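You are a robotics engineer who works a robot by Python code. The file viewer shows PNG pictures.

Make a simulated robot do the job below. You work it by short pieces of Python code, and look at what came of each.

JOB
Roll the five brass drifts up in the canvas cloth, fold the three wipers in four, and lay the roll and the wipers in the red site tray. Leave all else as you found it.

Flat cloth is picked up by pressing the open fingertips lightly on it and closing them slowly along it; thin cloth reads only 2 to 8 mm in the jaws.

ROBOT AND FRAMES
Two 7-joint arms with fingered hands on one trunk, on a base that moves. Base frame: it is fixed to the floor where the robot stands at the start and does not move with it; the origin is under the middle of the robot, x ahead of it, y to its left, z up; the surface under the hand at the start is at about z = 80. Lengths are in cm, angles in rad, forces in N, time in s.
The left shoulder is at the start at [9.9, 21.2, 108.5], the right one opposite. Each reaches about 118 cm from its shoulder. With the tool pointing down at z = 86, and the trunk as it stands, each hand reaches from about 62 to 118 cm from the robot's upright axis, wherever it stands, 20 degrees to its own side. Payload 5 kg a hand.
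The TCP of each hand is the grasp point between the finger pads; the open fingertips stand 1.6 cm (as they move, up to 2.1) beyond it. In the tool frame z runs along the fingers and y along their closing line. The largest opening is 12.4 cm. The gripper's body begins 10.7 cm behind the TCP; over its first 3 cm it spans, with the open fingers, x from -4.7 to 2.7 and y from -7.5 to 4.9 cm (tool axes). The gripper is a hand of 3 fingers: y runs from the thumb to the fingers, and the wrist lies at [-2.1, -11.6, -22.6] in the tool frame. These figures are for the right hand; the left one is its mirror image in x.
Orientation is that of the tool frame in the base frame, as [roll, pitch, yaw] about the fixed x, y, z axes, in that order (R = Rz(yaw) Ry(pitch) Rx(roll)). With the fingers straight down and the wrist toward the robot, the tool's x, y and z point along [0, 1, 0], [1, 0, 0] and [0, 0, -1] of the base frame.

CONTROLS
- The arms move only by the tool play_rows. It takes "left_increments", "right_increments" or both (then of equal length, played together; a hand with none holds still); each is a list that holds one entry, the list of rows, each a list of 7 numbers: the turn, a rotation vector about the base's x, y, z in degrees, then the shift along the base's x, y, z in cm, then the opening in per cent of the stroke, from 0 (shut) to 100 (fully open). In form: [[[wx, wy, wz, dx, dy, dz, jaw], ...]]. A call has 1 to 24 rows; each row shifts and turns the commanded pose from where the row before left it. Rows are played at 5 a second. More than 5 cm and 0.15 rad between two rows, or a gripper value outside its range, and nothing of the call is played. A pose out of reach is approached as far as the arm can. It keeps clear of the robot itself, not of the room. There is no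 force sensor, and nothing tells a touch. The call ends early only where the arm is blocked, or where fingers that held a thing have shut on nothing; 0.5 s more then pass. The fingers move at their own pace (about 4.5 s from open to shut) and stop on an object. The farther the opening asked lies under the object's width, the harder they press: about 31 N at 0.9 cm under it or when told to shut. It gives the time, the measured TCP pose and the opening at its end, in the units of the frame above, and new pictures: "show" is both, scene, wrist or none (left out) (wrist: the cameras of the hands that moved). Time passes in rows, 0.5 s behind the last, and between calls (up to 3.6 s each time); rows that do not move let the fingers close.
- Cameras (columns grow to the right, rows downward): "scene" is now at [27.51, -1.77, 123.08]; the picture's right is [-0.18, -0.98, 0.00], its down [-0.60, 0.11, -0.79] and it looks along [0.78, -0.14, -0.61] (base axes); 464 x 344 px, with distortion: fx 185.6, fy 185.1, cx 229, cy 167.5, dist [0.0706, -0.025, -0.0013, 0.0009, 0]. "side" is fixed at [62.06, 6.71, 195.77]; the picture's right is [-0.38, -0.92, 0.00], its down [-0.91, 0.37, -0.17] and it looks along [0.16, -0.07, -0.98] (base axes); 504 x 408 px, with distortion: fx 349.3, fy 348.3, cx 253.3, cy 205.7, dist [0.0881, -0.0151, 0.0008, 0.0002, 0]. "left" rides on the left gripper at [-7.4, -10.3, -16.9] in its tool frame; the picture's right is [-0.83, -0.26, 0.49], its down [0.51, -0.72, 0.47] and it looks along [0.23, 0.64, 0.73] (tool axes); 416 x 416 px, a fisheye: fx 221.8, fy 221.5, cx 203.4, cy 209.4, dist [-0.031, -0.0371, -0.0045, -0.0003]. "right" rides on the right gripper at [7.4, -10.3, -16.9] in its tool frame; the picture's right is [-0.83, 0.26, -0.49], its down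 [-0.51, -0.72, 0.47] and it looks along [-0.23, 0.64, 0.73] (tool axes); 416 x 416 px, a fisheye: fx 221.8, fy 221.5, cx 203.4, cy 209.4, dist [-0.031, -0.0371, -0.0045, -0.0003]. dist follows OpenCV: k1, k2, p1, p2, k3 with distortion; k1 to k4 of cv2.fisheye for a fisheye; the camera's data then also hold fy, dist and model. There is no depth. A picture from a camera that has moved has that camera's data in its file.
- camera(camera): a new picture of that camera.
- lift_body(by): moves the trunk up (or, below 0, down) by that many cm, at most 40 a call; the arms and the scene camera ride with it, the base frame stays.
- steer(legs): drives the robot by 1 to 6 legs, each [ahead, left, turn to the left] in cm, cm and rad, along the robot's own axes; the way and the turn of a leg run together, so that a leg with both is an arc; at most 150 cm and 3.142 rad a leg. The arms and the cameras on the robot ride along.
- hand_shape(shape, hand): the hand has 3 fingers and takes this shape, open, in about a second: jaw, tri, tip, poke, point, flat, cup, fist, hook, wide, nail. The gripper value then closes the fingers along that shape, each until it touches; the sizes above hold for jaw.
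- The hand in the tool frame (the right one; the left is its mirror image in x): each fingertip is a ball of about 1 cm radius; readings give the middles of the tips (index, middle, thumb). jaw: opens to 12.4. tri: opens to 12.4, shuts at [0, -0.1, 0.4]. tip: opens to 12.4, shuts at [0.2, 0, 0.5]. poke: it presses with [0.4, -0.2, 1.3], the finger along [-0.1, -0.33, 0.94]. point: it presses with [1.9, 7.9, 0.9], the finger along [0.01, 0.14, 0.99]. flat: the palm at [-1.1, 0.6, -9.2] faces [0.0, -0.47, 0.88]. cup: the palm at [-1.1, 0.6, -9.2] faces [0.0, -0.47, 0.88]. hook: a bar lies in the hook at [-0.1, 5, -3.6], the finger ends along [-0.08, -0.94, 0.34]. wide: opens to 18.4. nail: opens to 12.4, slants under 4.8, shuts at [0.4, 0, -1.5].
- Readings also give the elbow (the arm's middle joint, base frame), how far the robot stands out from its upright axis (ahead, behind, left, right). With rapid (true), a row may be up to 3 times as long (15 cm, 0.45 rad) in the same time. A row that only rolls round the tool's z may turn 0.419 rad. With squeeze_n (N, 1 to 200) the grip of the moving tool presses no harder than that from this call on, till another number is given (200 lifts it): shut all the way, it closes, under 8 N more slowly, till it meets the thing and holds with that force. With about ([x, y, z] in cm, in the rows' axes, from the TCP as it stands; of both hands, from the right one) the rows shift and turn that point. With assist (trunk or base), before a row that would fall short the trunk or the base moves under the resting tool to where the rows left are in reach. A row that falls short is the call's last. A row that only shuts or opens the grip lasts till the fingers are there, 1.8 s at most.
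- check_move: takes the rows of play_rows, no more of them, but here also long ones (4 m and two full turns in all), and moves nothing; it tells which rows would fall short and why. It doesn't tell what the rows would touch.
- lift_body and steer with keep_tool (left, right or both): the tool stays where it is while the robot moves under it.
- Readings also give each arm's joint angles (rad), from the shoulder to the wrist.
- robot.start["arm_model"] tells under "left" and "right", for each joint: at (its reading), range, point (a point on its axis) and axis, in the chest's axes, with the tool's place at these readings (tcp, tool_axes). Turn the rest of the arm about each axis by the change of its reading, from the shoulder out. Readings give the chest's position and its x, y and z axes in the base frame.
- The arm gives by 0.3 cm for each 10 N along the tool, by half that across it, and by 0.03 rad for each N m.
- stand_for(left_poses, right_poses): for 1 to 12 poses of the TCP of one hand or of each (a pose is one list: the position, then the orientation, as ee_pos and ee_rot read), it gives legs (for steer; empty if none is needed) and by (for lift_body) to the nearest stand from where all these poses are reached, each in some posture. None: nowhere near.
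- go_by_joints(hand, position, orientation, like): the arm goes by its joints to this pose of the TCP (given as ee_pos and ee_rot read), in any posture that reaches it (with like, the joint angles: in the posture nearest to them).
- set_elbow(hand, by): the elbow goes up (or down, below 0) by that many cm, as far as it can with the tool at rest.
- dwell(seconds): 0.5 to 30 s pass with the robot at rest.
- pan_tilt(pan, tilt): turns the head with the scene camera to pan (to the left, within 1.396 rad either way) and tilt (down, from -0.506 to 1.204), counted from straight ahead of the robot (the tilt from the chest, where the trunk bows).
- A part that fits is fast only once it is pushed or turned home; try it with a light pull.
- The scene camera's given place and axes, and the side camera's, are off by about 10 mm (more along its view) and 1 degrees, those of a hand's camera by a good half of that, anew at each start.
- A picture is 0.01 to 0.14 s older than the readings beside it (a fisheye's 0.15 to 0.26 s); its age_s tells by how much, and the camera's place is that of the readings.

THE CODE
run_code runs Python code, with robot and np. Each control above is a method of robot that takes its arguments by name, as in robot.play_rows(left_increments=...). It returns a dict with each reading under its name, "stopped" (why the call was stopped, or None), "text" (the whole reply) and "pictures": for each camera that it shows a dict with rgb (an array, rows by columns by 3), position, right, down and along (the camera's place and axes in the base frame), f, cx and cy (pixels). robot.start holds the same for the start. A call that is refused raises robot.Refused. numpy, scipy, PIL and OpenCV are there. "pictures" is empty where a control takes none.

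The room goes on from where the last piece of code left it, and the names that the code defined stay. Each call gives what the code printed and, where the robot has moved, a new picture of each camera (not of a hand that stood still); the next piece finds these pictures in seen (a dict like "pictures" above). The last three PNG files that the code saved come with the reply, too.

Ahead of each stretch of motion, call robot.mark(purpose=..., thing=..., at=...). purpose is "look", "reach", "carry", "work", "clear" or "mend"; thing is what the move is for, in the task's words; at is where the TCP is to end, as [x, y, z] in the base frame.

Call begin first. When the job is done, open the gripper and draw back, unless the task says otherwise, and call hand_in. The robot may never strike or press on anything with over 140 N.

Request:
begin()

```text
The code runs in /workdir/runs/start0.
time: 0.0
left_ee_pos: [73.6, 38.35, 94.56]
left_ee_rot: [3.14, -0.005, 1.571]
left_finger_gap: 12.36
left_shape: jaw
left_fingertips: [[-0.94, 7.12, 0.38], [1.6, 7.11, 0.49], [-0.03, -7.14, 0.16]]
left_joint angles: [1.395, 0.937, -0.281, 1.993, 0.939, -1.712, 0.501]
left_elbow: [32.5, 59.09, 89.79]
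right_ee_pos: [63.55, -19.44, 94.61]
right_ee_rot: [3.14, 0.005, 1.574]
right_finger_gap: 12.36
right_shape: jaw
right_fingertips: [[0.9, 7.04, 0.37], [-1.58, 7.17, 0.51], [0.07, -7.22, 0.2]]
right_joint angles: [1.855, 1.002, -0.937, 2.334, -2.1, 1.707, -2.018]
right_elbow: [37.2, -59.91, 100.81]
trunk travel left (down, up): [-27.3, 29.0]
robot x, y, heading: [-0.18, -0.09, -0.002]
stands out: [83.0, 30.0, 69.0, 69.0]
chest position: [8.33, 0.01, 109.65]
chest axes: [[0.8066, 0.0, -0.5911], [0.0, 1.0, 0.0], [0.5911, 0.0, 0.8066]]
head pan, tilt: [-0.18, 0.661]
at 0 s; pictures: scene, right, left, side
```

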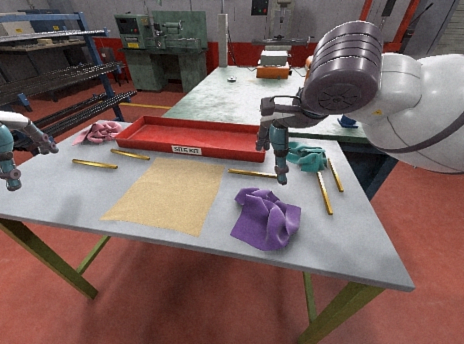

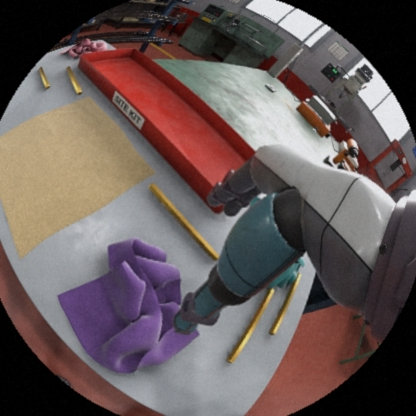

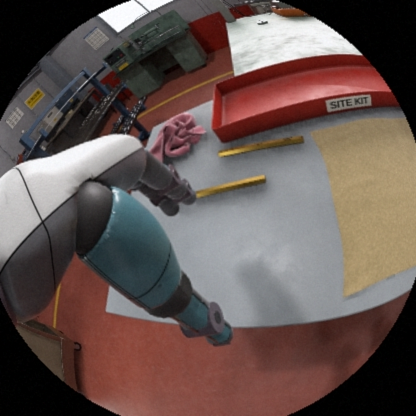

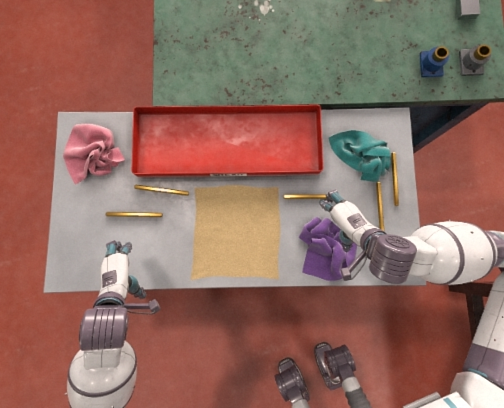

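```python
import numpy as np, cv2
from PIL import Image
S=robot.start
print(S.keys())
for k,v in S['pictures'].items():
    print(k,{a:(b if a!='rgb' else b.shape) for a,b in v.items()})
print(S['arm_model'])
def up(p,name,s=3,box=None):
    im=p['rgb']
    if box: im=im[box[1]:box[3],box[0]:box[2]]
    Image.fromarray(cv2.resize(im,None,fx=s,fy=s,interpolation=cv2.INTER_CUBIC)).save(name)
up(S['pictures']['side'],'a.png',3,(30,80,460,310))
up(S['pictures']['scene'],'b.png',3)
```

```text
dict_keys(['stopped', 'text', 'time', 'left_ee_pos', 'left_ee_rot', 'left_finger_gap', 'left_shape', 'left_fingertips', 'left_joint angles', 'left_elbow', 'right_ee_pos', 'right_ee_rot', 'right_finger_gap', 'right_shape', 'right_fingertips', 'right_joint angles', 'right_elbow', 'trunk travel left (down, up)', 'robot x, y, heading', 'stands out', 'chest position', 'chest axes', 'head pan, tilt', 'pictures', 'arm_model'])
scene {'position': array([ 27.51,  -1.77, 123.08]), 'right': array([-0.1791, -0.9838,  0.    ]), 'down': array([-0.6041,  0.11  , -0.7893]), 'along': array([ 0.7765, -0.1414, -0.6141]), 'f': 185.6, 'cx': 229.0, 'cy': 167.5, 'fy': 185.1, 'dist': array([ 0.0706, -0.025 , -0.0013,  0.0009,  0.    ]), 'model': 'radial', 'age_s': 0.046, 'rgb': (344, 464, 3)}
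right {'position': array([ 53.17, -11.93, 111.3 ]), 'right': array([ 0.2613, -0.8271,  0.4976]), 'down': array([-0.7196, -0.5106, -0.4707]), 'along': array([ 0.6433, -0.2351, -0.7286]), 'f': 221.8, 'cx': 203.4, 'cy': 209.4, 'fy': 221.5, 'dist': array([-0.031 , -0.0371, -0.0045, -0.0003]), 'model': 'fisheye', 'age_s': 0.221, 'rgb': (416, 416, 3)}
left {'position': array([ 63.25,  30.8 , 111.33]), 'right': array([-0.2622, -0.8265, -0.4981]), 'down': array([-0.7194,  0.5115, -0.47  ]), 'along': array([ 0.6433,  0.2351, -0.7287]), 'f': 221.8, 'cx': 203.4, 'cy': 209.4, 'fy': 221.5, 'dist': array([-0.031 , -0.0371, -0.0045, -0.0003]), 'model': 'fisheye', 'age_s': 0.245, 'rgb': (416, 416, 3)}
side {'position': array([ 62.06,   6.71, 195.77]), 'right': array([-0.3801, -0.9249,  0.    ]), 'down': array([-0.9111,  0.3744, -0.1725]), 'along': array([ 0.1596, -0.0656, -0.985 ]), 'f': 349.3, 'cx': 253.3, 'cy': 205.7, 'fy': 348.3, 'dist': array([ 0.0881, -0.0151,  0.0008,  0.0002,  0.    ]), 'model': 'radial', 'age_s': 0.019, 'rgb': (408, 504, 3)}
{'left': {'at': [1.39522, 0.93742, -0.28117, 1.99229, 0.93846, -1.71199, 0.50126], 'range': [[-1.15192, 2.96706], [-0.40143, 2.56563], [-2.56563, 2.56563], [0.03491, 2.51327], [-2.86234, 2.86234], [-2.00713, 2.00713], [-3.00197, 3.00197]], 'point': [[2.0, 12.79, 0.0], [2.0, 21.17, 0.0], [10.36, 32.74, -1.48], [31.28, 59.14, -1.69], [35.39, 54.76, 11.6], [38.86, 40.36, 37.72], [44.13, 40.38, 36.14]], 'axis': [[0.0, -1.0, 0.0], [0.1746, 0.0, 0.9846], [-0.5828, -0.806, 0.1034], [0.714, -0.5687, -0.4085], [-0.1156, 0.4797, -0.8698], [-0.1351, -0.8751, -0.4647], [-0.958, -0.0043, 0.2867]], 'slides': [False, False, False, False, False, False, False], 'tcp': [61.56, 38.35, 26.4], 'tool_axes': [[-0.003, 1.0, 0.0048], [0.8055, -0.0004, 0.5926], [0.5926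, 0.0057, -0.8055]]}, 'right': {'at': [1.85494, 1.00199, -0.93689, 2.33438, -2.09876, 1.70763, -2.01812], 'range': [[-1.15192, 2.96706], [-0.40143, 2.56563], [-2.56563, 2.56563], [0.03491, 2.51327], [-2.86234, 2.86234], [-2.00713, 2.00713], [-3.00197, 3.00197]], 'point': [[2.0, -12.8, 0.0], [2.0, -21.17, 0.0], [9.42, -33.27, 2.17], [28.48, -59.92, 9.95], [30.93, -48.37, 18.49], [30.73, -21.46, 31.82], [36.0, -21.47, 30.25]], 'axis': [[0.0, -1.0, 0.0], [0.2803, 0.0, -0.9599], [0.5171, -0.8425, 0.151], [-0.7048, -0.3191, 0.6336], [-0.0067, 0.8961, 0.4438], [-0.2577, 0.4273, -0.8666], [0.9581, -0.0031, -0.2864]], 'slides': [False, False, False, False, False, False, False], 'tcp': [53.43, -19.43, 20.51], 'tool_axes': [[0.0013, 1.0, -0.0066], [0.8053, 0.0028, 0.5928], [0.5928, -0.0061, -0.8053]]}}
at 0 s; pictures: a.png, b.png
```

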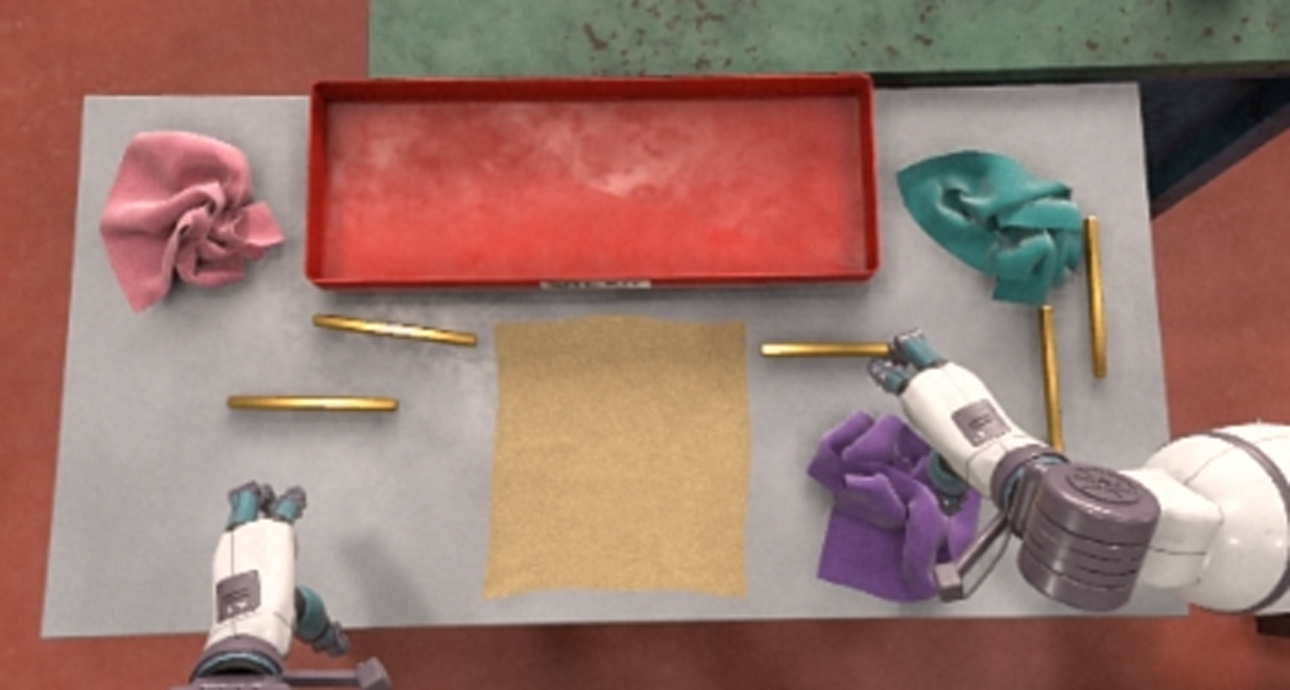

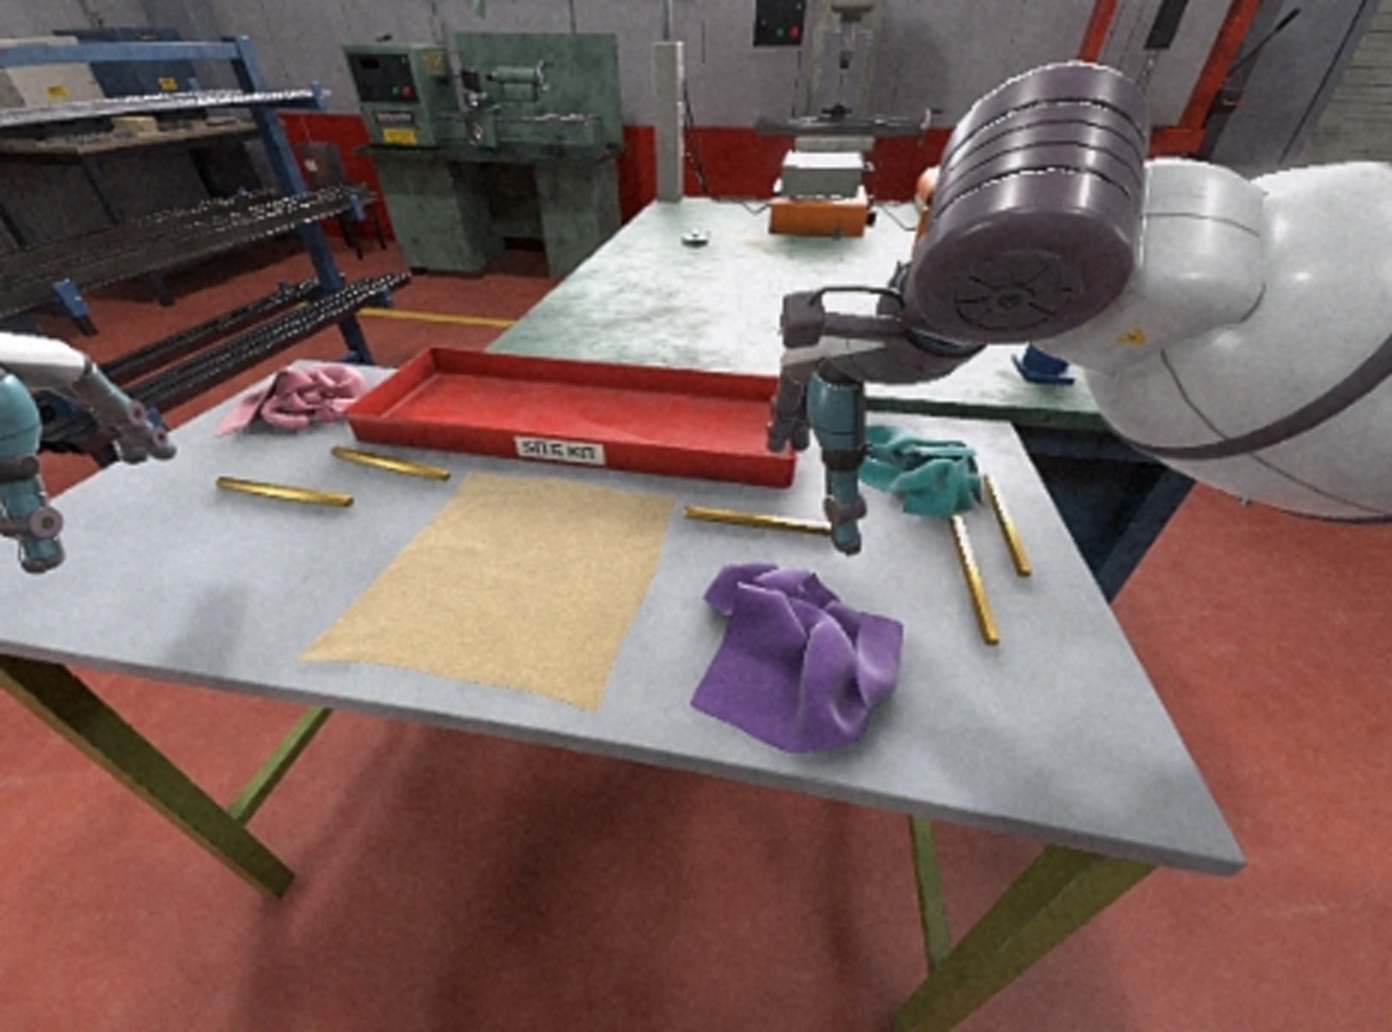

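```python
from scipy.spatial.transform import Rotation as Rot
def Rcam(p): return np.array([p['right'],p['down'],p['along']],float)
def proj(p,P):
    P=np.atleast_2d(np.asarray(P,float))
    Q=(P-np.asarray(p['position']))@Rcam(p).T
    d=np.asarray(p['dist'])
    if p['model']=='fisheye':
        r=np.hypot(Q[:,0],Q[:,1])+1e-12; th=np.arctan2(r,Q[:,2])
        td=th*(1+d[0]*th**2+d[1]*th**4+d[2]*th**6+d[3]*th**8)
        x=Q[:,0]/r*td;y=Q[:,1]/r*td
        bad=th>1.35
    else:
        a=Q[:,0]/Q[:,2];b=Q[:,1]/Q[:,2];r2=a*a+b*b
        k=1+d[0]*r2+d[1]*r2**2+d[4]*r2**3
        x=a*k+2*d[2]*a*b+d[3]*(r2+2*a*a);y=b*k+d[2]*(r2+2*b*b)+2*d[3]*a*b
        bad=(Q[:,2]<=0)|(r2>3.0)
    o=np.stack([p['f']*x+p['cx'],p['fy']*y+p['cy']],1)
    o[bad]=-1000
    return o
def ray(p,uv):
    uv=np.atleast_2d(np.asarray(uv,float))
    K=np.array([[p['f'],0,p['cx']],[0,p['fy'],p['cy']],[0,0,1]])
    d=np.asarray(p['dist'],float)
    if p['model']=='fisheye':
        x=(uv[:,0]-p['cx'])/p['f'];y=(uv[:,1]-p['cy'])/p['fy'];td=np.hypot(x,y)+1e-12
        ths=np.linspace(0,1.4,2000);tds=ths*(1+d[0]*ths**2+d[1]*ths**4+d[2]*ths**6+d[3]*ths**8)
        th=np.interp(td,tds,ths)
        v=np.stack([np.sin(th)*x/td,np.sin(th)*y/td,np.cos(th)],1)
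    else:
        n=cv2.undistortPointsIter(uv.reshape(-1,1,2),K,d,None,None,(3,50,1e-9)).reshape(-1,2)
        v=np.c_[n,np.ones(len(n))]
    v=v@Rcam(p); return v/np.linalg.norm(v,axis=1,keepdims=True)
def onz(p,uv,z):
    v=ray(p,uv);o=np.asarray(p['position']);t=(z-o[2])/v[:,2]
    return o+v*t[:,None]
def tri(obs):
    A=np.zeros((3,3));b=np.zeros(3)
    for p,uv in obs:
        v=ray(p,uv)[0];M=np.eye(3)-np.outer(v,v);A+=M;b+=M@np.asarray(p['position'])
    X=np.linalg.solve(A,b)
    res=[np.linalg.norm(np.cross(X-np.asarray(p['position']),ray(p,uv)[0])) for p,uv in obs]
    return X,np.round(res,2)
P0=S['pictures']
np.set_printoptions(precision=2,suppress=True)
def s3(u,v): return ((u+.5)/3-.5+30,(v+.5)/3-.5+80)
def c3(u,v): return ((u+.5)/3-.5,(v+.5)/3-.5)
pairs={'cNL':((485,599),(300,659)),'cNR':((746,598),(597,711)),'cFR':((746,323),(674,498)),'cFL':((496,324),(467,474)),
'd1L':((228,402),(218,483)),'d1R':((398,404),(353,501)),'d2L':((314,320),(333,453)),'d2R':((477,341),(449,476)),'d3L':((762,350),(685,512)),'d5N':((1100,377),(1025,575)),'tFR':((1138,83),(1012,421)),'purp':((818,577),(692,703))}
for k,(a,b) in pairs.items():
    print(k,tri([(P0['side'],s3(*a)),(P0['scene'],c3(*b))]),onz(P0['side'],s3(*a),80),onz(P0['scene'],c3(*b),80))
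for a in [(41,637),(85,96),(1138,83),(1190,614)]: print(onz(P0['side'],s3(*a),80))
print(onz(P0['scene'],c3(1243,860),80))
up(P0['right'],'a.png',3);up(P0['left'],'b.png',3)
```

```text
cNL (array([65.92, 26.97, 79.74]), array([0.3, 0.3])) [[66.06 26.66 80.  ]] [[65.58 27.08 80.  ]]
cNR (array([55.4 ,  0.85, 79.69]), array([0.19, 0.19])) [[55.45  0.68 80.  ]] [[55.16  1.02 80.  ]]
cFR (array([ 83.46, -10.7 ,  80.05]), array([0.56, 0.56])) [[ 83.46 -11.27  80.  ]] [[ 83.43 -10.14  80.  ]]
cFL (array([93.91, 15.6 , 79.92]), array([0.72, 0.72])) [[94.08 14.9  80.  ]] [[93.59 16.25 80.  ]]
d1L (array([96.5 , 45.57, 80.32]), array([0.63, 0.63])) [[96.89 45.12 80.  ]] [[96.82 46.55 80.  ]]
d1R (array([89.37, 28.44, 80.44]), array([0.41, 0.41])) [[89.63 28.14 80.  ]] [[89.88 29.15 80.  ]]
d2L (array([101.87,  34.04,  80.19]), array([0.63, 0.63])) [[102.18  33.5   80.  ]] [[102.03  34.81  80.  ]]
d2R (array([92.79, 17.88, 80.54]), array([0.38, 0.38])) [[93.05 17.56 80.  ]] [[93.52 18.5  80.  ]]
d3L (array([ 79.84, -11.28,  80.47]), array([0.36, 0.36])) [[ 79.9  -11.71  80.  ]] [[ 80.36 -11.02  80.  ]]
d5N (array([ 63.04, -44.55,  80.33]), array([0.27, 0.27])) [[ 62.91 -44.95  80.  ]] [[ 63.38 -44.57  80.  ]]
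tFR (array([ 92.44, -63.31,  80.5 ]), array([0.37, 0.37])) [[ 92.42 -63.99  80.  ]] [[ 93.2  -63.55  80.  ]]
purp (array([54.55, -7.22, 79.84]), array([0.18, 0.18])) [[54.55 -7.38 80.  ]] [[54.43 -7.02 80.  ]]
[[80.4  70.17 80.  ]]
[[136.63  48.41  80.  ]]
[[ 92.42 -63.99  80.  ]]
[[ 36.61 -42.    80.  ]]
[[ 36.77 -41.28  80.  ]]
at 0 s; pictures: a.png, b.png
```

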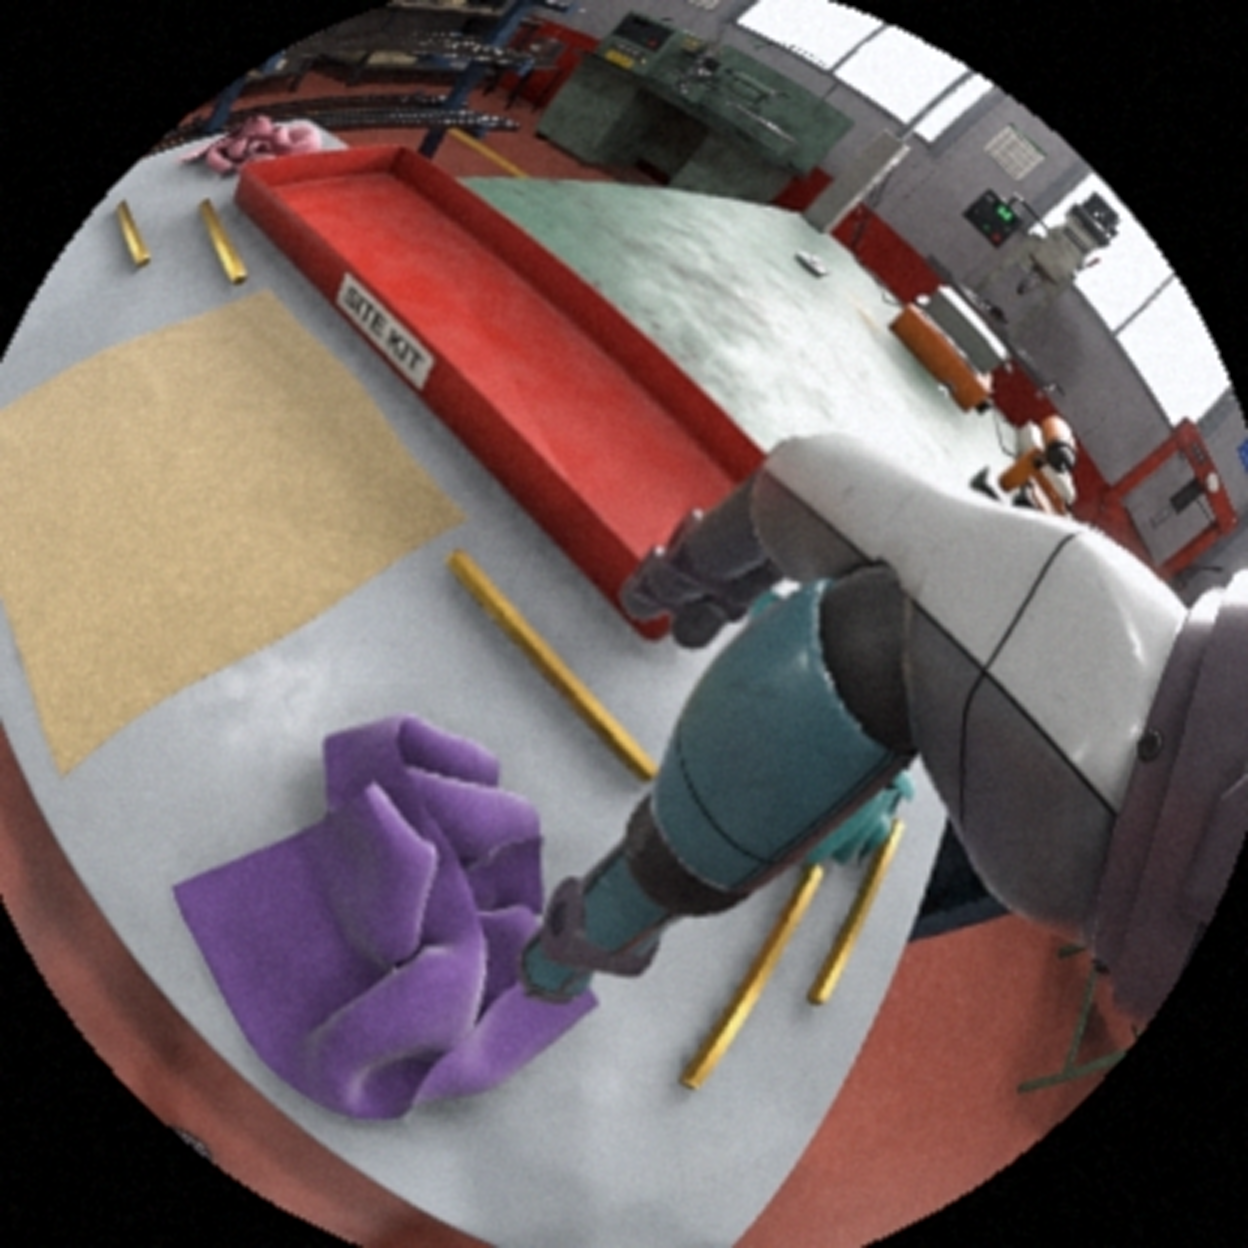

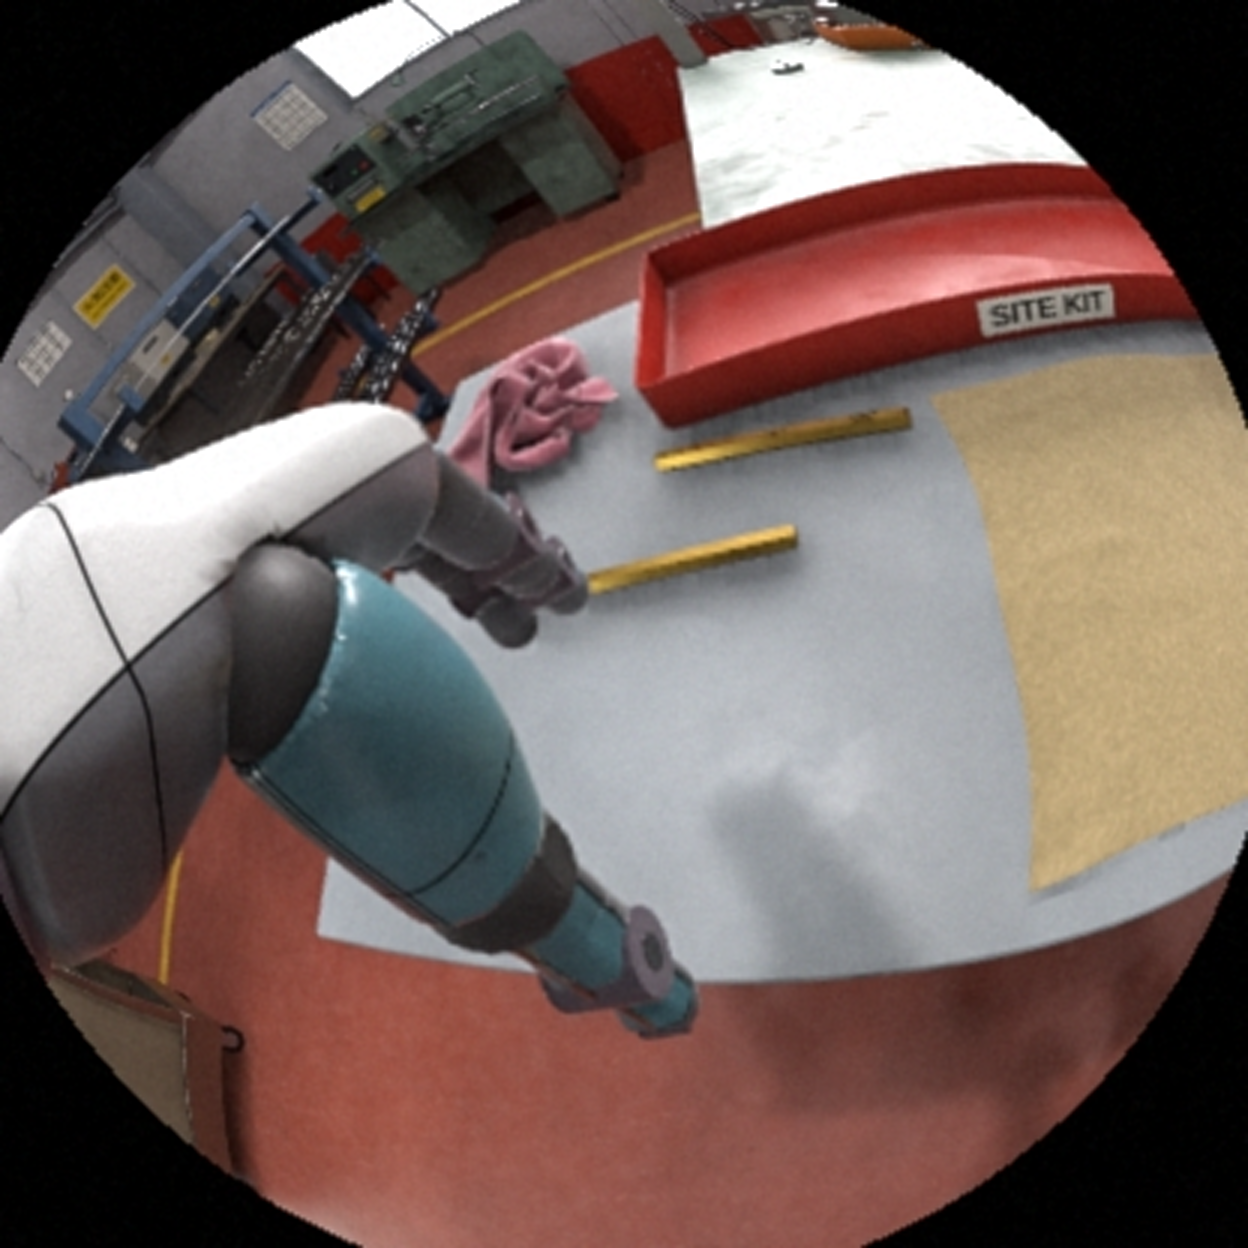

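```python
def snap(cam,n=4):
    ps=[robot.camera(camera=cam)['pictures'][cam] for _ in range(n)]
    p=dict(ps[-1]); p['rgb']=np.mean([q['rgb'].astype(np.float32) for q in ps],0).round().astype(np.uint8)
    return p
A0={c:snap(c,6) for c in ['side','scene','left','right']}
TH=np.arctan2(-0.364,0.932)
O=np.array([58.5,14.1,0.])
RT=Rot.from_euler('z',TH).as_matrix()
def T2B(p): return np.asarray(p,float)@RT.T+O
def B2T(p): return (np.asarray(p,float)-O)@RT
def rect(p,u0,u1,v0,v1,z=80.,s=10,grid=5,lab=True):
    H=int((u1-u0)*s);W=int((v1-v0)*s)
    uu=u1-(np.arange(H)+.5)/s;vv=v1-(np.arange(W)+.5)/s
    U,V=np.meshgrid(uu,vv,indexing='ij')
    q=proj(p,T2B(np.stack([U.ravel(),V.ravel(),np.full(U.size,z)],1))).reshape(H,W,2).astype(np.float32)
    im=cv2.remap(p['rgb'],q[...,0],q[...,1],cv2.INTER_CUBIC)
    if grid:
        for u in np.arange(np.ceil(u0/grid)*grid,u1,grid):
            y=int((u1-u)*s)
            for v in np.arange(np.ceil(v0/grid)*grid,v1,grid):
                x=int((v1-v)*s); cv2.drawMarker(im,(x,y),(0,0,255),cv2.MARKER_CROSS,5,1)
            cv2.putText(im,'%g'%u,(2,y+4),cv2.FONT_HERSHEY_SIMPLEX,.4,(255,255,255),2);cv2.putText(im,'%g'%u,(2,y+4),cv2.FONT_HERSHEY_SIMPLEX,.4,(0,0,0),1)
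        for v in np.arange(np.ceil(v0/grid)*grid,v1,grid):
            x=int((v1-v)*s);cv2.putText(im,'%g'%v,(x-8,H-4),cv2.FONT_HERSHEY_SIMPLEX,.4,(255,255,255),2);cv2.putText(im,'%g'%v,(x-8,H-4),cv2.FONT_HERSHEY_SIMPLEX,.4,(0,0,0),1)
    return im
def save(im,n): Image.fromarray(im).save(n)
save(np.vstack([rect(A0['side'],-3,63,-63,63,s=10),rect(A0['scene'],-3,63,-63,63,s=10)]),'a.png')
save(np.vstack([rect(A0['left'],-3,63,-63,63,s=10),rect(A0['right'],-3,63,-63,63,s=10)]),'b.png')
print(B2T([0,0,0]),B2T(S['left_ee_pos']),B2T(S['right_ee_pos']))
```

```text
[-49.36 -34.42   0.  ] [ 5.24 28.08 94.56] [ 16.91 -29.4   94.61]
at 0 s; pictures: a.png, b.png
```

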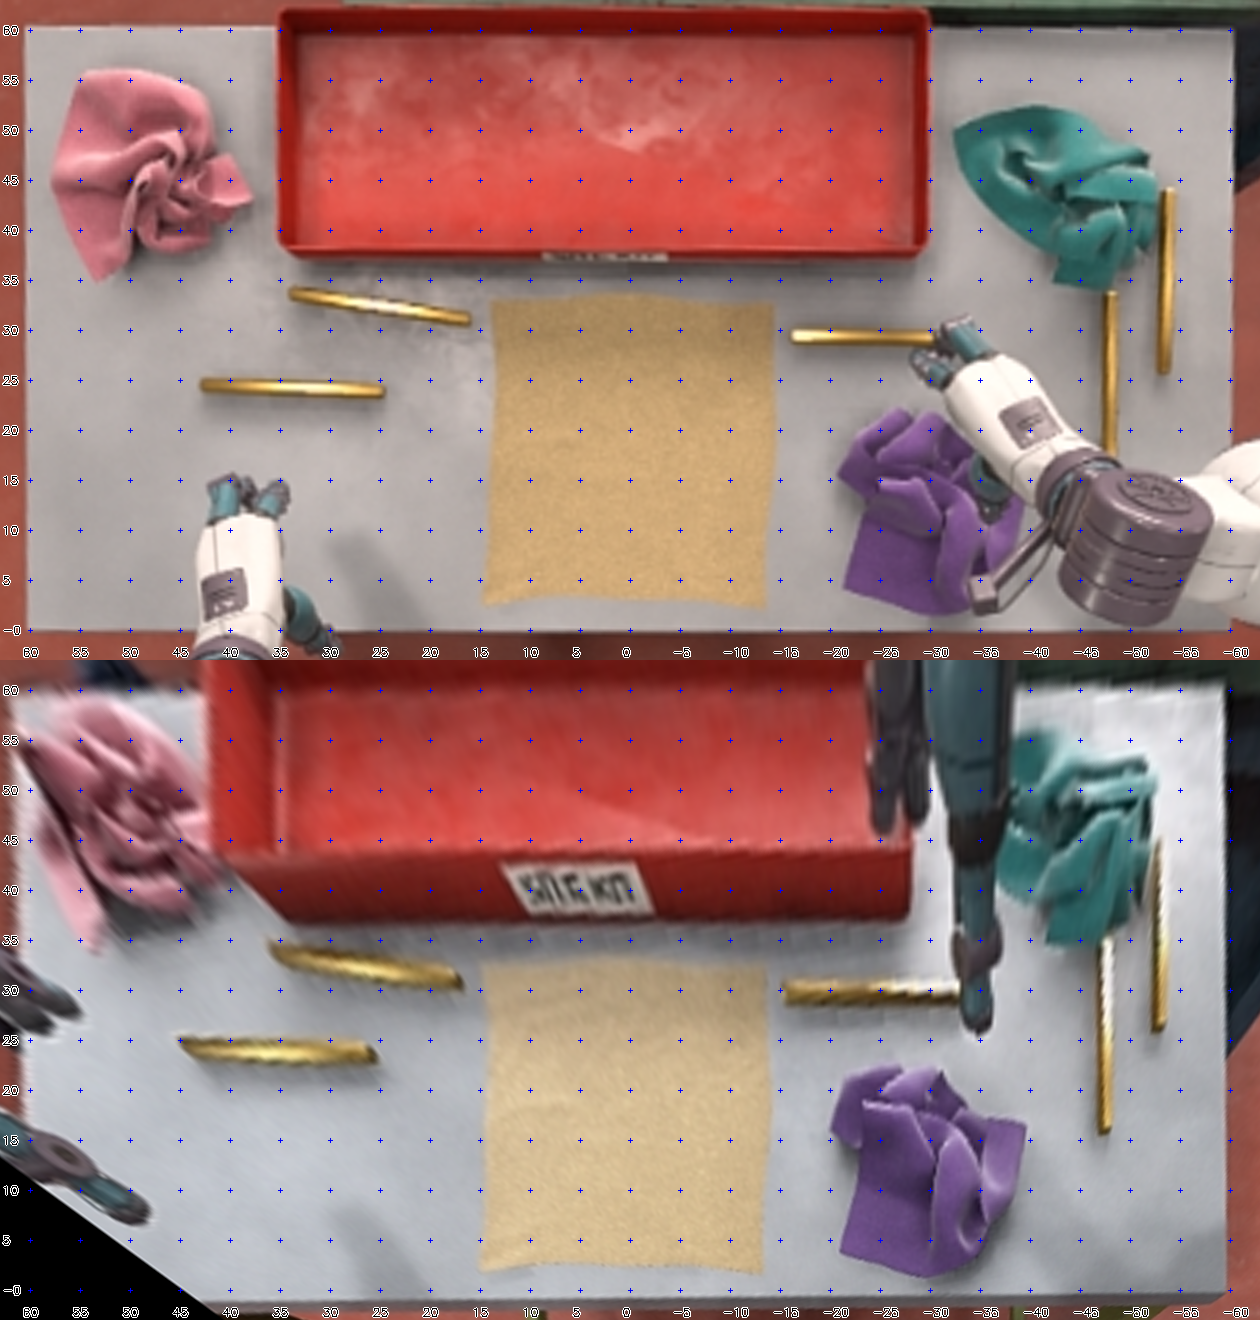

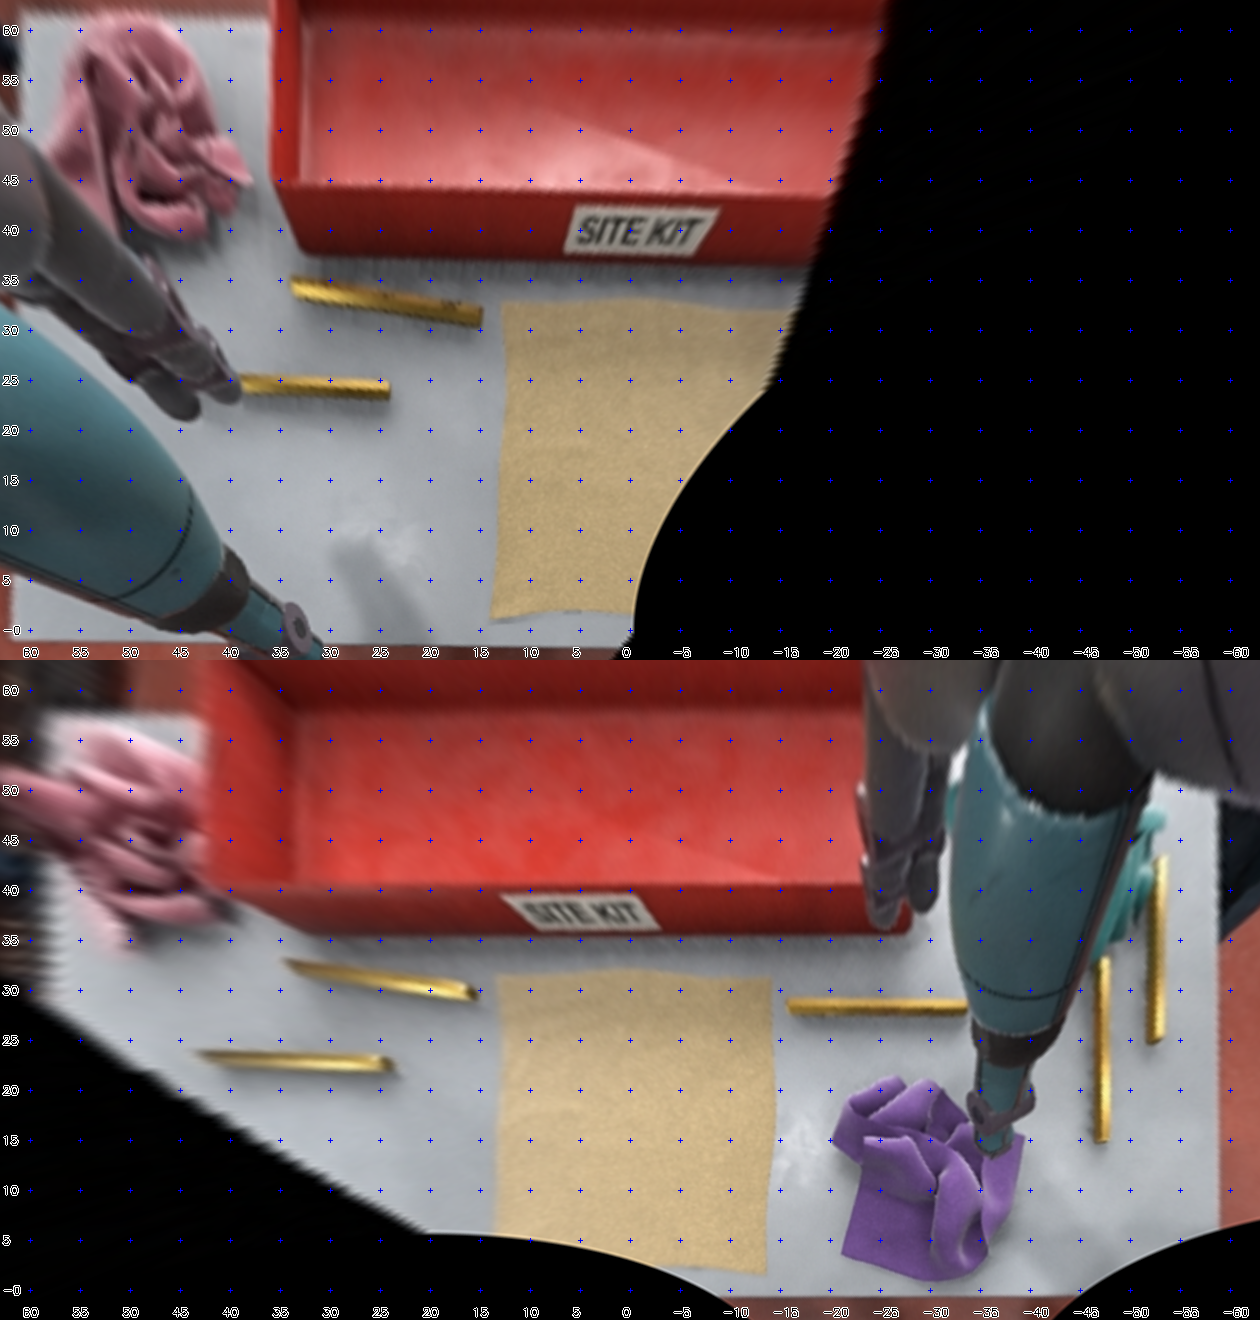

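```python
from scipy.optimize import least_squares
AM=S['arm_model']
def fk(h,q,full=False):
    m=AM[h];R=np.eye(3);t=np.zeros(3);pts=[]
    for i in range(7):
        a=np.array(m['axis'][i]);a/=np.linalg.norm(a);p=np.array(m['point'][i])
        pts.append(R@p+t)
        Ri=Rot.from_rotvec(a*(q[i]-m['at'][i])).as_matrix()
        t=R@(p-Ri@p)+t;R=R@Ri
    pos=R@np.array(m['tcp'])+t;Rt=R@np.array(m['tool_axes']).T
    return (pos,Rt,np.array(pts)) if full else (pos,Rt)
def chest(r): return np.array(r['chest position']),np.array(r['chest axes']).T
for h in ['left','right']:
    c,Rc=chest(S);p,R,pts=fk(h,S[h+'_joint angles'],True)
    print(c+Rc@p,Rot.from_matrix(Rc@R).as_euler('xyz'));print(c+pts@Rc.T)
def ori(yaw=0,pitch=0,roll=0):
    # table-frame tool orientation: yaw deg about z; pitch>0 tips fingers forward (+u before yaw); roll>0 tips fingers to +v
    R0=np.array([[0,1,0],[1,0,0],[0,0,-1.]]).T
    return (Rot.from_euler('z',yaw,degrees=True)*Rot.from_euler('x',roll,degrees=True)*Rot.from_euler('y',-pitch,degrees=True)).as_matrix()@R0
def pose(p,R): return list(map(float,T2B(p)))+list(map(float,Rot.from_matrix(RT@R).as_euler('xyz')))
print(robot.stand_for(left_poses=[pose([4,10,82],ori(0)),pose([33,25,82],ori(0)),pose([50,10,82],ori(0))],right_poses=[pose([4,-10,82],ori(0)),pose([35,-53,82],ori(90)),pose([50,-10,82],ori(0))]))
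r=robot.check_move(left_increments=[[[0,0,0,0,0,-13,100]]+[[0,0,0,-5,-2,0,100]]*10]);print(r['text'])
r=robot.check_move(left_increments=[[[0,0,0,0,0,-13,100]]+[[0,0,0,5,0,0,100]]*12]);print(r['text'])
```

```text
[73.57 38.31 94.55] [ 3.14 -0.01  1.57]
[[  9.94  12.8  108.47]
 [  9.94  21.18 108.47]
 [ 15.81  32.75 102.33]
 [ 32.57  59.14  89.78]
 [ 43.73  54.75  98.08]
 [ 61.95  40.34 117.1 ]
 [ 65.27  40.35 112.71]]
[ 63.59 -19.43  94.63] [3.14 0.01 1.57]
[[  9.94 -12.79 108.47]
 [  9.94 -21.16 108.47]
 [ 17.21 -33.26 105.83]
 [ 37.18 -59.91 100.84]
 [ 44.21 -48.36 106.28]
 [ 51.94 -21.46 117.15]
 [ 55.27 -21.47 112.77]]
{'stopped': None, 'text': 'legs: [[15.0, -15.0, 0.0]]\nby: 0.0', 'legs': [[15.0, -15.0, 0.0]], 'by': 0.0, 'pictures': {}}
left hand would fall short: row 5, 6, 7, 8, 9, 10, 11 (row 5: joint 4 at its end (1 is at the shoulder); short by 1.3 cm and 0.0 rad; no clear posture reaches the last pose from here; it does with the base 0.0 cm ahead and 30.0 to the left and the trunk moved by 15.0; with assist the robot looks for a place from which the rows are in reach)
left fingertips at the last pose, as now bent (base frame): [[30.7, 17.4, 81.2], [30.7, 19.9, 81.1], [16.4, 18.3, 81.3]]
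left hand would fall short: row 9, 10, 11, 12, 13 (row 9: the arm is stretched; short by 1.9 cm and 0.0 rad; no clear posture reaches the last pose from here; it does with the base 30.0 cm ahead and 0.0 to the left; with assist the robot looks for a place from which the rows are in reach)
left fingertips at the last pose, as now bent (base frame): [[140.7, 37.4, 81.2], [140.7, 39.9, 81.1], [126.4, 38.3, 81.3]]
at 0 s; pictures: scene, side
```

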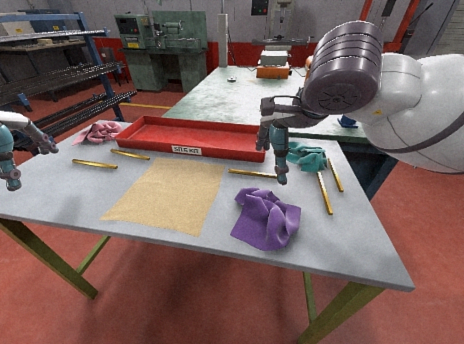

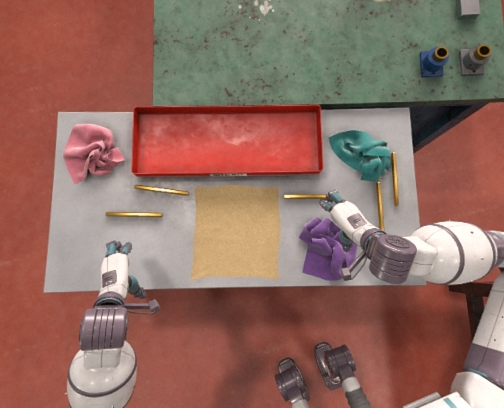

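```python
robot.mark(purpose="reach",thing="brass drifts (stand up to the table)",at=[73.6,38.35,94.56])
r=robot.lift_body(by=20,keep_tool='both');print(r['text'])
```

```text
time: 3.7
left_ee_pos: [73.48, 38.3, 94.35]
left_ee_rot: [3.141, -0.003, 1.569]
left_finger_gap: 12.36
left_shape: jaw
left_fingertips: [[-0.94, 7.12, 0.38], [1.6, 7.11, 0.49], [-0.03, -7.14, 0.16]]
left_joint angles: [0.908, 0.908, -0.38, 1.878, 0.757, -1.354, 0.482]
left_elbow: [23.69, 58.01, 103.2]
right_ee_pos: [63.46, -19.45, 94.49]
right_ee_rot: [-3.14, 0.005, 1.576]
right_finger_gap: 12.36
right_shape: jaw
right_fingertips: [[0.9, 7.04, 0.37], [-1.58, 7.17, 0.51], [0.07, -7.22, 0.2]]
right_joint angles: [1.421, 1.021, -1.208, 2.224, -2.454, 1.381, -1.972]
right_elbow: [30.41, -60.2, 114.8]
trunk travel left (down, up): [-47.3, 9.0]
robot x, y, heading: [-0.18, -0.09, -0.002]
stands out: [83.0, 26.0, 68.0, 69.0]
chest position: [4.16, -0.01, 129.12]
chest axes: [[0.92, 0.0, -0.3918], [0.0, 1.0, 0.0], [0.3918, 0.0, 0.92]]
head pan, tilt: [-0.18, 0.661]
at 4 s; pictures: scene, side
```

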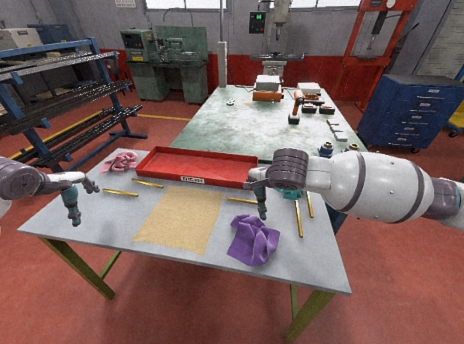

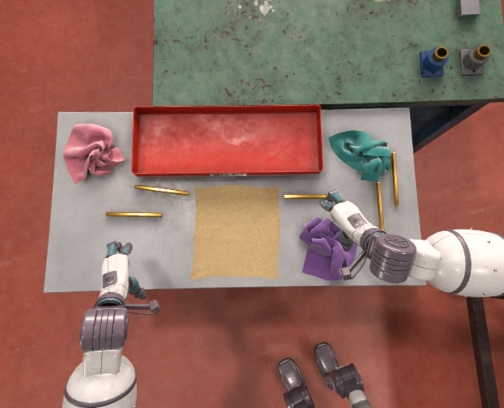

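```python
last=r
def ik(h,pc,Rc_,q0,w=0.02):
    rg=np.array(AM[h]['range']);q0=np.clip(np.array(q0,float),rg[:,0]+.03,rg[:,1]-.03)
    def f(q):
        p,R=fk(h,q)
        return np.r_[(p-pc),30*Rot.from_matrix(R@Rc_.T).as_rotvec(),w*(q-q0)]
    s=least_squares(f,q0,bounds=(rg[:,0]+.02,rg[:,1]-.02),max_nfev=60)
    return s.x,np.linalg.norm(s.fun[:6])
cL=np.array(r['chest position'])-np.array([-0.18,-0.09,0]);RcL=np.array(r['chest axes']).T
def test(h,p,R,bu,bv,q0):
    pl=np.array(p,float)-[bu,bv,0]
    q,e=ik(h,RcL.T@(pl-cL),RcL.T@R,q0)
    el=cL+RcL@fk(h,q,True)[2][3]+[bu,bv,0]
    return q,e,el
for bu in [-46,-52]:
  print(bu)
  for h,p,o in [('left',[3,10,81],ori(0)),('left',[3,3,81],ori(-45)),('left',[3,12,81],ori(-90)),('left',[10,0,83],ori(0,-45)),('left',[10,0,83],ori(0,50)),('left',[45,50,81],ori(0)),('left',[54,54,81],ori(0)),('left',[52,10,83],ori(0)),('left',[10,12,112],ori(0)),('left',[10,12,112],ori(-90)),
   ('right',[3,-10,81],ori(0)),('right',[3,-12,81],ori(90)),('right',[10,0,83],ori(0,-45)),('right',[10,0,83],ori(0,50)),('right',[35,-53,81],ori(90)),('right',[50,-33,81],ori(0)),('right',[3,-22,81],ori(-45)),('right',[10,-12,112],ori(0)),('right',[10,-12,112],ori(90))]:
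    q,e,el=test(h,p,o,bu,0,r[h+'_joint angles']);print(h,p,q,round(e,2),el)
```

```text
-46
left [3, 10, 81] [ 0.57  0.64 -0.76  2.38  0.07 -1.6   0.95] 0.0 [-30.51  48.02  89.63]
left [3, 3, 81] [ 0.71  0.68 -0.81  2.29  0.54 -1.27  0.3 ] 0.0 [-25.7   49.41  92.15]
left [3, 12, 81] [ 0.73  0.81 -0.65  2.12  1.29 -1.29 -0.74] 0.0 [-25.88  54.47  96.65]
left [10, 0, 83] [ 1.13  0.38 -0.92  1.76  0.95 -1.96  1.03] 0.0 [-7.88 36.49 95.94]
left [10, 0, 83] [ 0.29  0.37 -0.82  2.14 -1.17 -0.93  1.27] 0.0 [-42.43  36.22  82.83]
left [45, 50, 81] [ 1.17  0.68 -0.49  1.05  0.81 -0.99  0.01] 0.0 [-10.83  49.85 102.97]
left [54, 54, 81] [ 1.61  0.42 -0.51  0.16  0.94 -0.77 -0.5 ] 0.34 [  2.73  39.28 115.46]
left [52, 10, 83] [ 1.38  0.27 -0.86  1.02  0.48 -1.1   0.57] 0.0 [  0.46  31.24 104.26]
left [10, 12, 112] [ 1.42  0.73 -0.78  2.42  0.87 -1.99  1.18] 0.0 [ -6.69  51.3  111.  ]
left [10, 12, 112] [ 1.25  0.66 -0.46  2.09  1.62 -1.75 -0.41] 0.0 [ -8.64  49.34 105.09]
right [3, -10, 81] [ 1.61  0.85 -1.9   2.38 -2.84  1.44 -1.38] 0.0 [ -8.49 -54.91 115.08]
right [3, -12, 81] [ 2.22  0.77 -2.55  2.19 -2.17  0.2  -2.98] 3.52 [ -4.39 -52.92 134.15]
right [10, 0, 83] [ 1.39  0.51 -1.27  1.76 -1.94  1.71 -1.97] 0.0 [ -2.95 -41.25 105.2 ]
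right [10, 0, 83] [ 2.03 -0.03 -2.55  2.15 -2.84  1.99 -0.47] 7.11 [  8.03 -17.64 127.89]
right [35, -53, 81] [ 1.64  0.55 -2.55  0.05 -2.84 -1.62 -2.19] 5.65 [ -1.21 -44.34 111.9 ]
right [50, -33, 81] [ 1.49  0.65 -1.2   1.05 -2.22  0.84 -2.66] 0.0 [ -3.6  -47.19 110.78]
right [3, -22, 81] [ 1.15  0.95 -1.37  2.36 -2.8   1.9  -1.08] 0.0 [-18.41 -57.96 106.33]
right [10, -12, 112] [ 1.69  0.88 -1.09  2.42 -2.15  1.78 -1.81] 0.0 [ -7.59 -55.83 120.84]
right [10, -12, 112] [ 2.87  0.74 -2.55  2.38 -1.68  0.31 -2.98] 11.88 [-14.7  -51.94 155.14]
-52
left [3, 10, 81] [ 0.67  0.61 -0.74  2.27  0.15 -1.57  0.92] 0.0 [-32.54  46.85  90.  ]
left [3, 3, 81] [ 0.79  0.64 -0.8   2.16  0.62 -1.25  0.23] 0.0 [-28.29  47.83  92.45]
left [3, 12, 81] [ 0.86  0.77 -0.71  1.98  1.34 -1.3  -0.79] 0.0 [-27.45  52.97  97.38]
left [10, 0, 83] [ 1.24  0.36 -0.98  1.59  1.   -1.88  0.96] 0.0 [-10.39  35.43  99.26]
left [10, 0, 83] [ 0.33  0.28 -0.7   2.05 -1.1  -0.82  1.19] 0.0 [-46.61  32.08  81.61]
left [45, 50, 81] [ 1.34  0.54 -0.49  0.73  0.8  -0.93 -0.15] 0.0 [-10.16  44.58 106.3 ]
left [54, 54, 81] [ 1.62  0.4  -0.54  0.16  0.92 -0.68 -0.46] 4.84 [ -2.73  38.05 115.58]
left [52, 10, 83] [ 1.5   0.11 -0.76  0.63  0.47 -0.96  0.4 ] 0.0 [ -2.16  24.02 108.65]
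left [10, 12, 112] [ 1.36  0.63 -0.68  2.28  0.76 -1.99  1.01] 0.0 [-11.67  47.79 107.57]
left [10, 12, 112] [ 1.33  0.63 -0.53  1.93  1.6  -1.74 -0.51] 0.0 [-12.32  48.06 106.87]
right [3, -10, 81] [ 1.29  0.86 -1.47  2.27 -2.82  1.44 -1.69] 0.0 [-19.21 -54.99 107.26]
right [3, -12, 81] [ 2.23  0.71 -2.55  2.09 -2.14  0.15 -2.98] 5.09 [ -8.7  -50.75 135.  ]
right [10, 0, 83] [ 1.43  0.45 -1.26  1.59 -1.93  1.7  -2.08] 0.0 [ -7.08 -38.81 106.27]
right [10, 0, 83] [ 2.02 -0.03 -2.55  2.05 -2.84  1.99 -0.49] 6.7 [  2.02 -17.59 127.45]
right [35, -53, 81] [ 1.66  0.52 -2.55  0.05 -2.84 -1.53 -2.19] 6.84 [ -6.27 -43.18 112.55]
right [50, -33, 81] [ 1.59  0.48 -1.27  0.7  -2.05  0.75 -2.86] 0.0 [ -4.62 -40.15 112.83]
right [3, -22, 81] [ 1.22  0.91 -1.35  2.24 -2.74  1.84 -1.14] 0.0 [-21.95 -56.78 106.94]
right [10, -12, 112] [ 1.67  0.83 -1.06  2.28 -2.19  1.74 -1.92] 0.0 [-12.42 -54.41 119.62]
right [10, -12, 112] [ 2.83  0.7  -2.55  2.27 -1.71  0.27 -2.98] 13.35 [-18.69 -50.36 154.96]
at 4 s; pictures: none, as the robot has not moved
```

```python
def goto_base(u,v,hd=0.,keep=None):
    global last
    x,y,h=last['robot x, y, heading'];t=T2B([u,v,0]);dth=TH+hd-h
    d=Rot.from_euler('z',-h).apply([t[0]-x,t[1]-y,0])[:2]
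    if abs(dth)>1e-3:
        V=np.array([[np.sin(dth),-(1-np.cos(dth))],[1-np.cos(dth),np.sin(dth)]])/dth;d=np.linalg.solve(V,d)
    kw={'keep_tool':keep} if keep else {}
    last=robot.steer(legs=[[float(d[0]),float(d[1]),float(dth)]],**kw);return last
robot.mark(purpose="reach",thing="brass drifts (square up to the table)",at=list(map(float,T2B([20,32,94.4]))))
r=goto_base(-48,-6);print(r['text'])
r=robot.pan_tilt(pan=0.0,tilt=0.85);last=r
x,y,h=r['robot x, y, heading'];print(B2T([x,y,0]),h-TH)
print(B2T(r['left_ee_pos']),B2T(r['right_ee_pos']))
```

```text
time: 6.9
left_ee_pos: [94.25, 34.71, 94.54]
left_ee_rot: [3.14, -0.005, 1.192]
left_finger_gap: 12.36
left_shape: jaw
left_fingertips: [[-0.94, 7.12, 0.38], [1.6, 7.11, 0.49], [-0.03, -7.14, 0.16]]
left_joint angles: [0.909, 0.908, -0.379, 1.878, 0.757, -1.354, 0.482]
left_elbow: [55.2, 71.4, 103.31]
right_ee_pos: [63.66, -15.31, 94.59]
right_ee_rot: [3.14, 0.003, 1.199]
right_finger_gap: 12.36
right_shape: jaw
right_fingertips: [[0.9, 7.04, 0.37], [-1.58, 7.17, 0.51], [0.07, -7.22, 0.2]]
right_joint angles: [1.422, 1.021, -1.206, 2.225, -2.454, 1.381, -1.972]
right_elbow: [17.89, -41.0, 114.78]
trunk travel left (down, up): [-47.4, 9.0]
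robot x, y, heading: [11.47, 26.31, -0.38]
stands out: [83.0, 26.0, 68.0, 69.0]
chest position: [15.6, 24.53, 129.12]
chest axes: [[0.8555, -0.3381, -0.3922], [0.3677, 0.9299, 0.0006], [0.3645, -0.1447, 0.9199]]
head pan, tilt: [-0.18, 0.661]
[-48.25  -5.7    0.  ] -0.007659736833973196
[25.8  32.3  94.55] [ 15.49 -25.45  94.62]
at 8 s; pictures: scene, right, left, side
```

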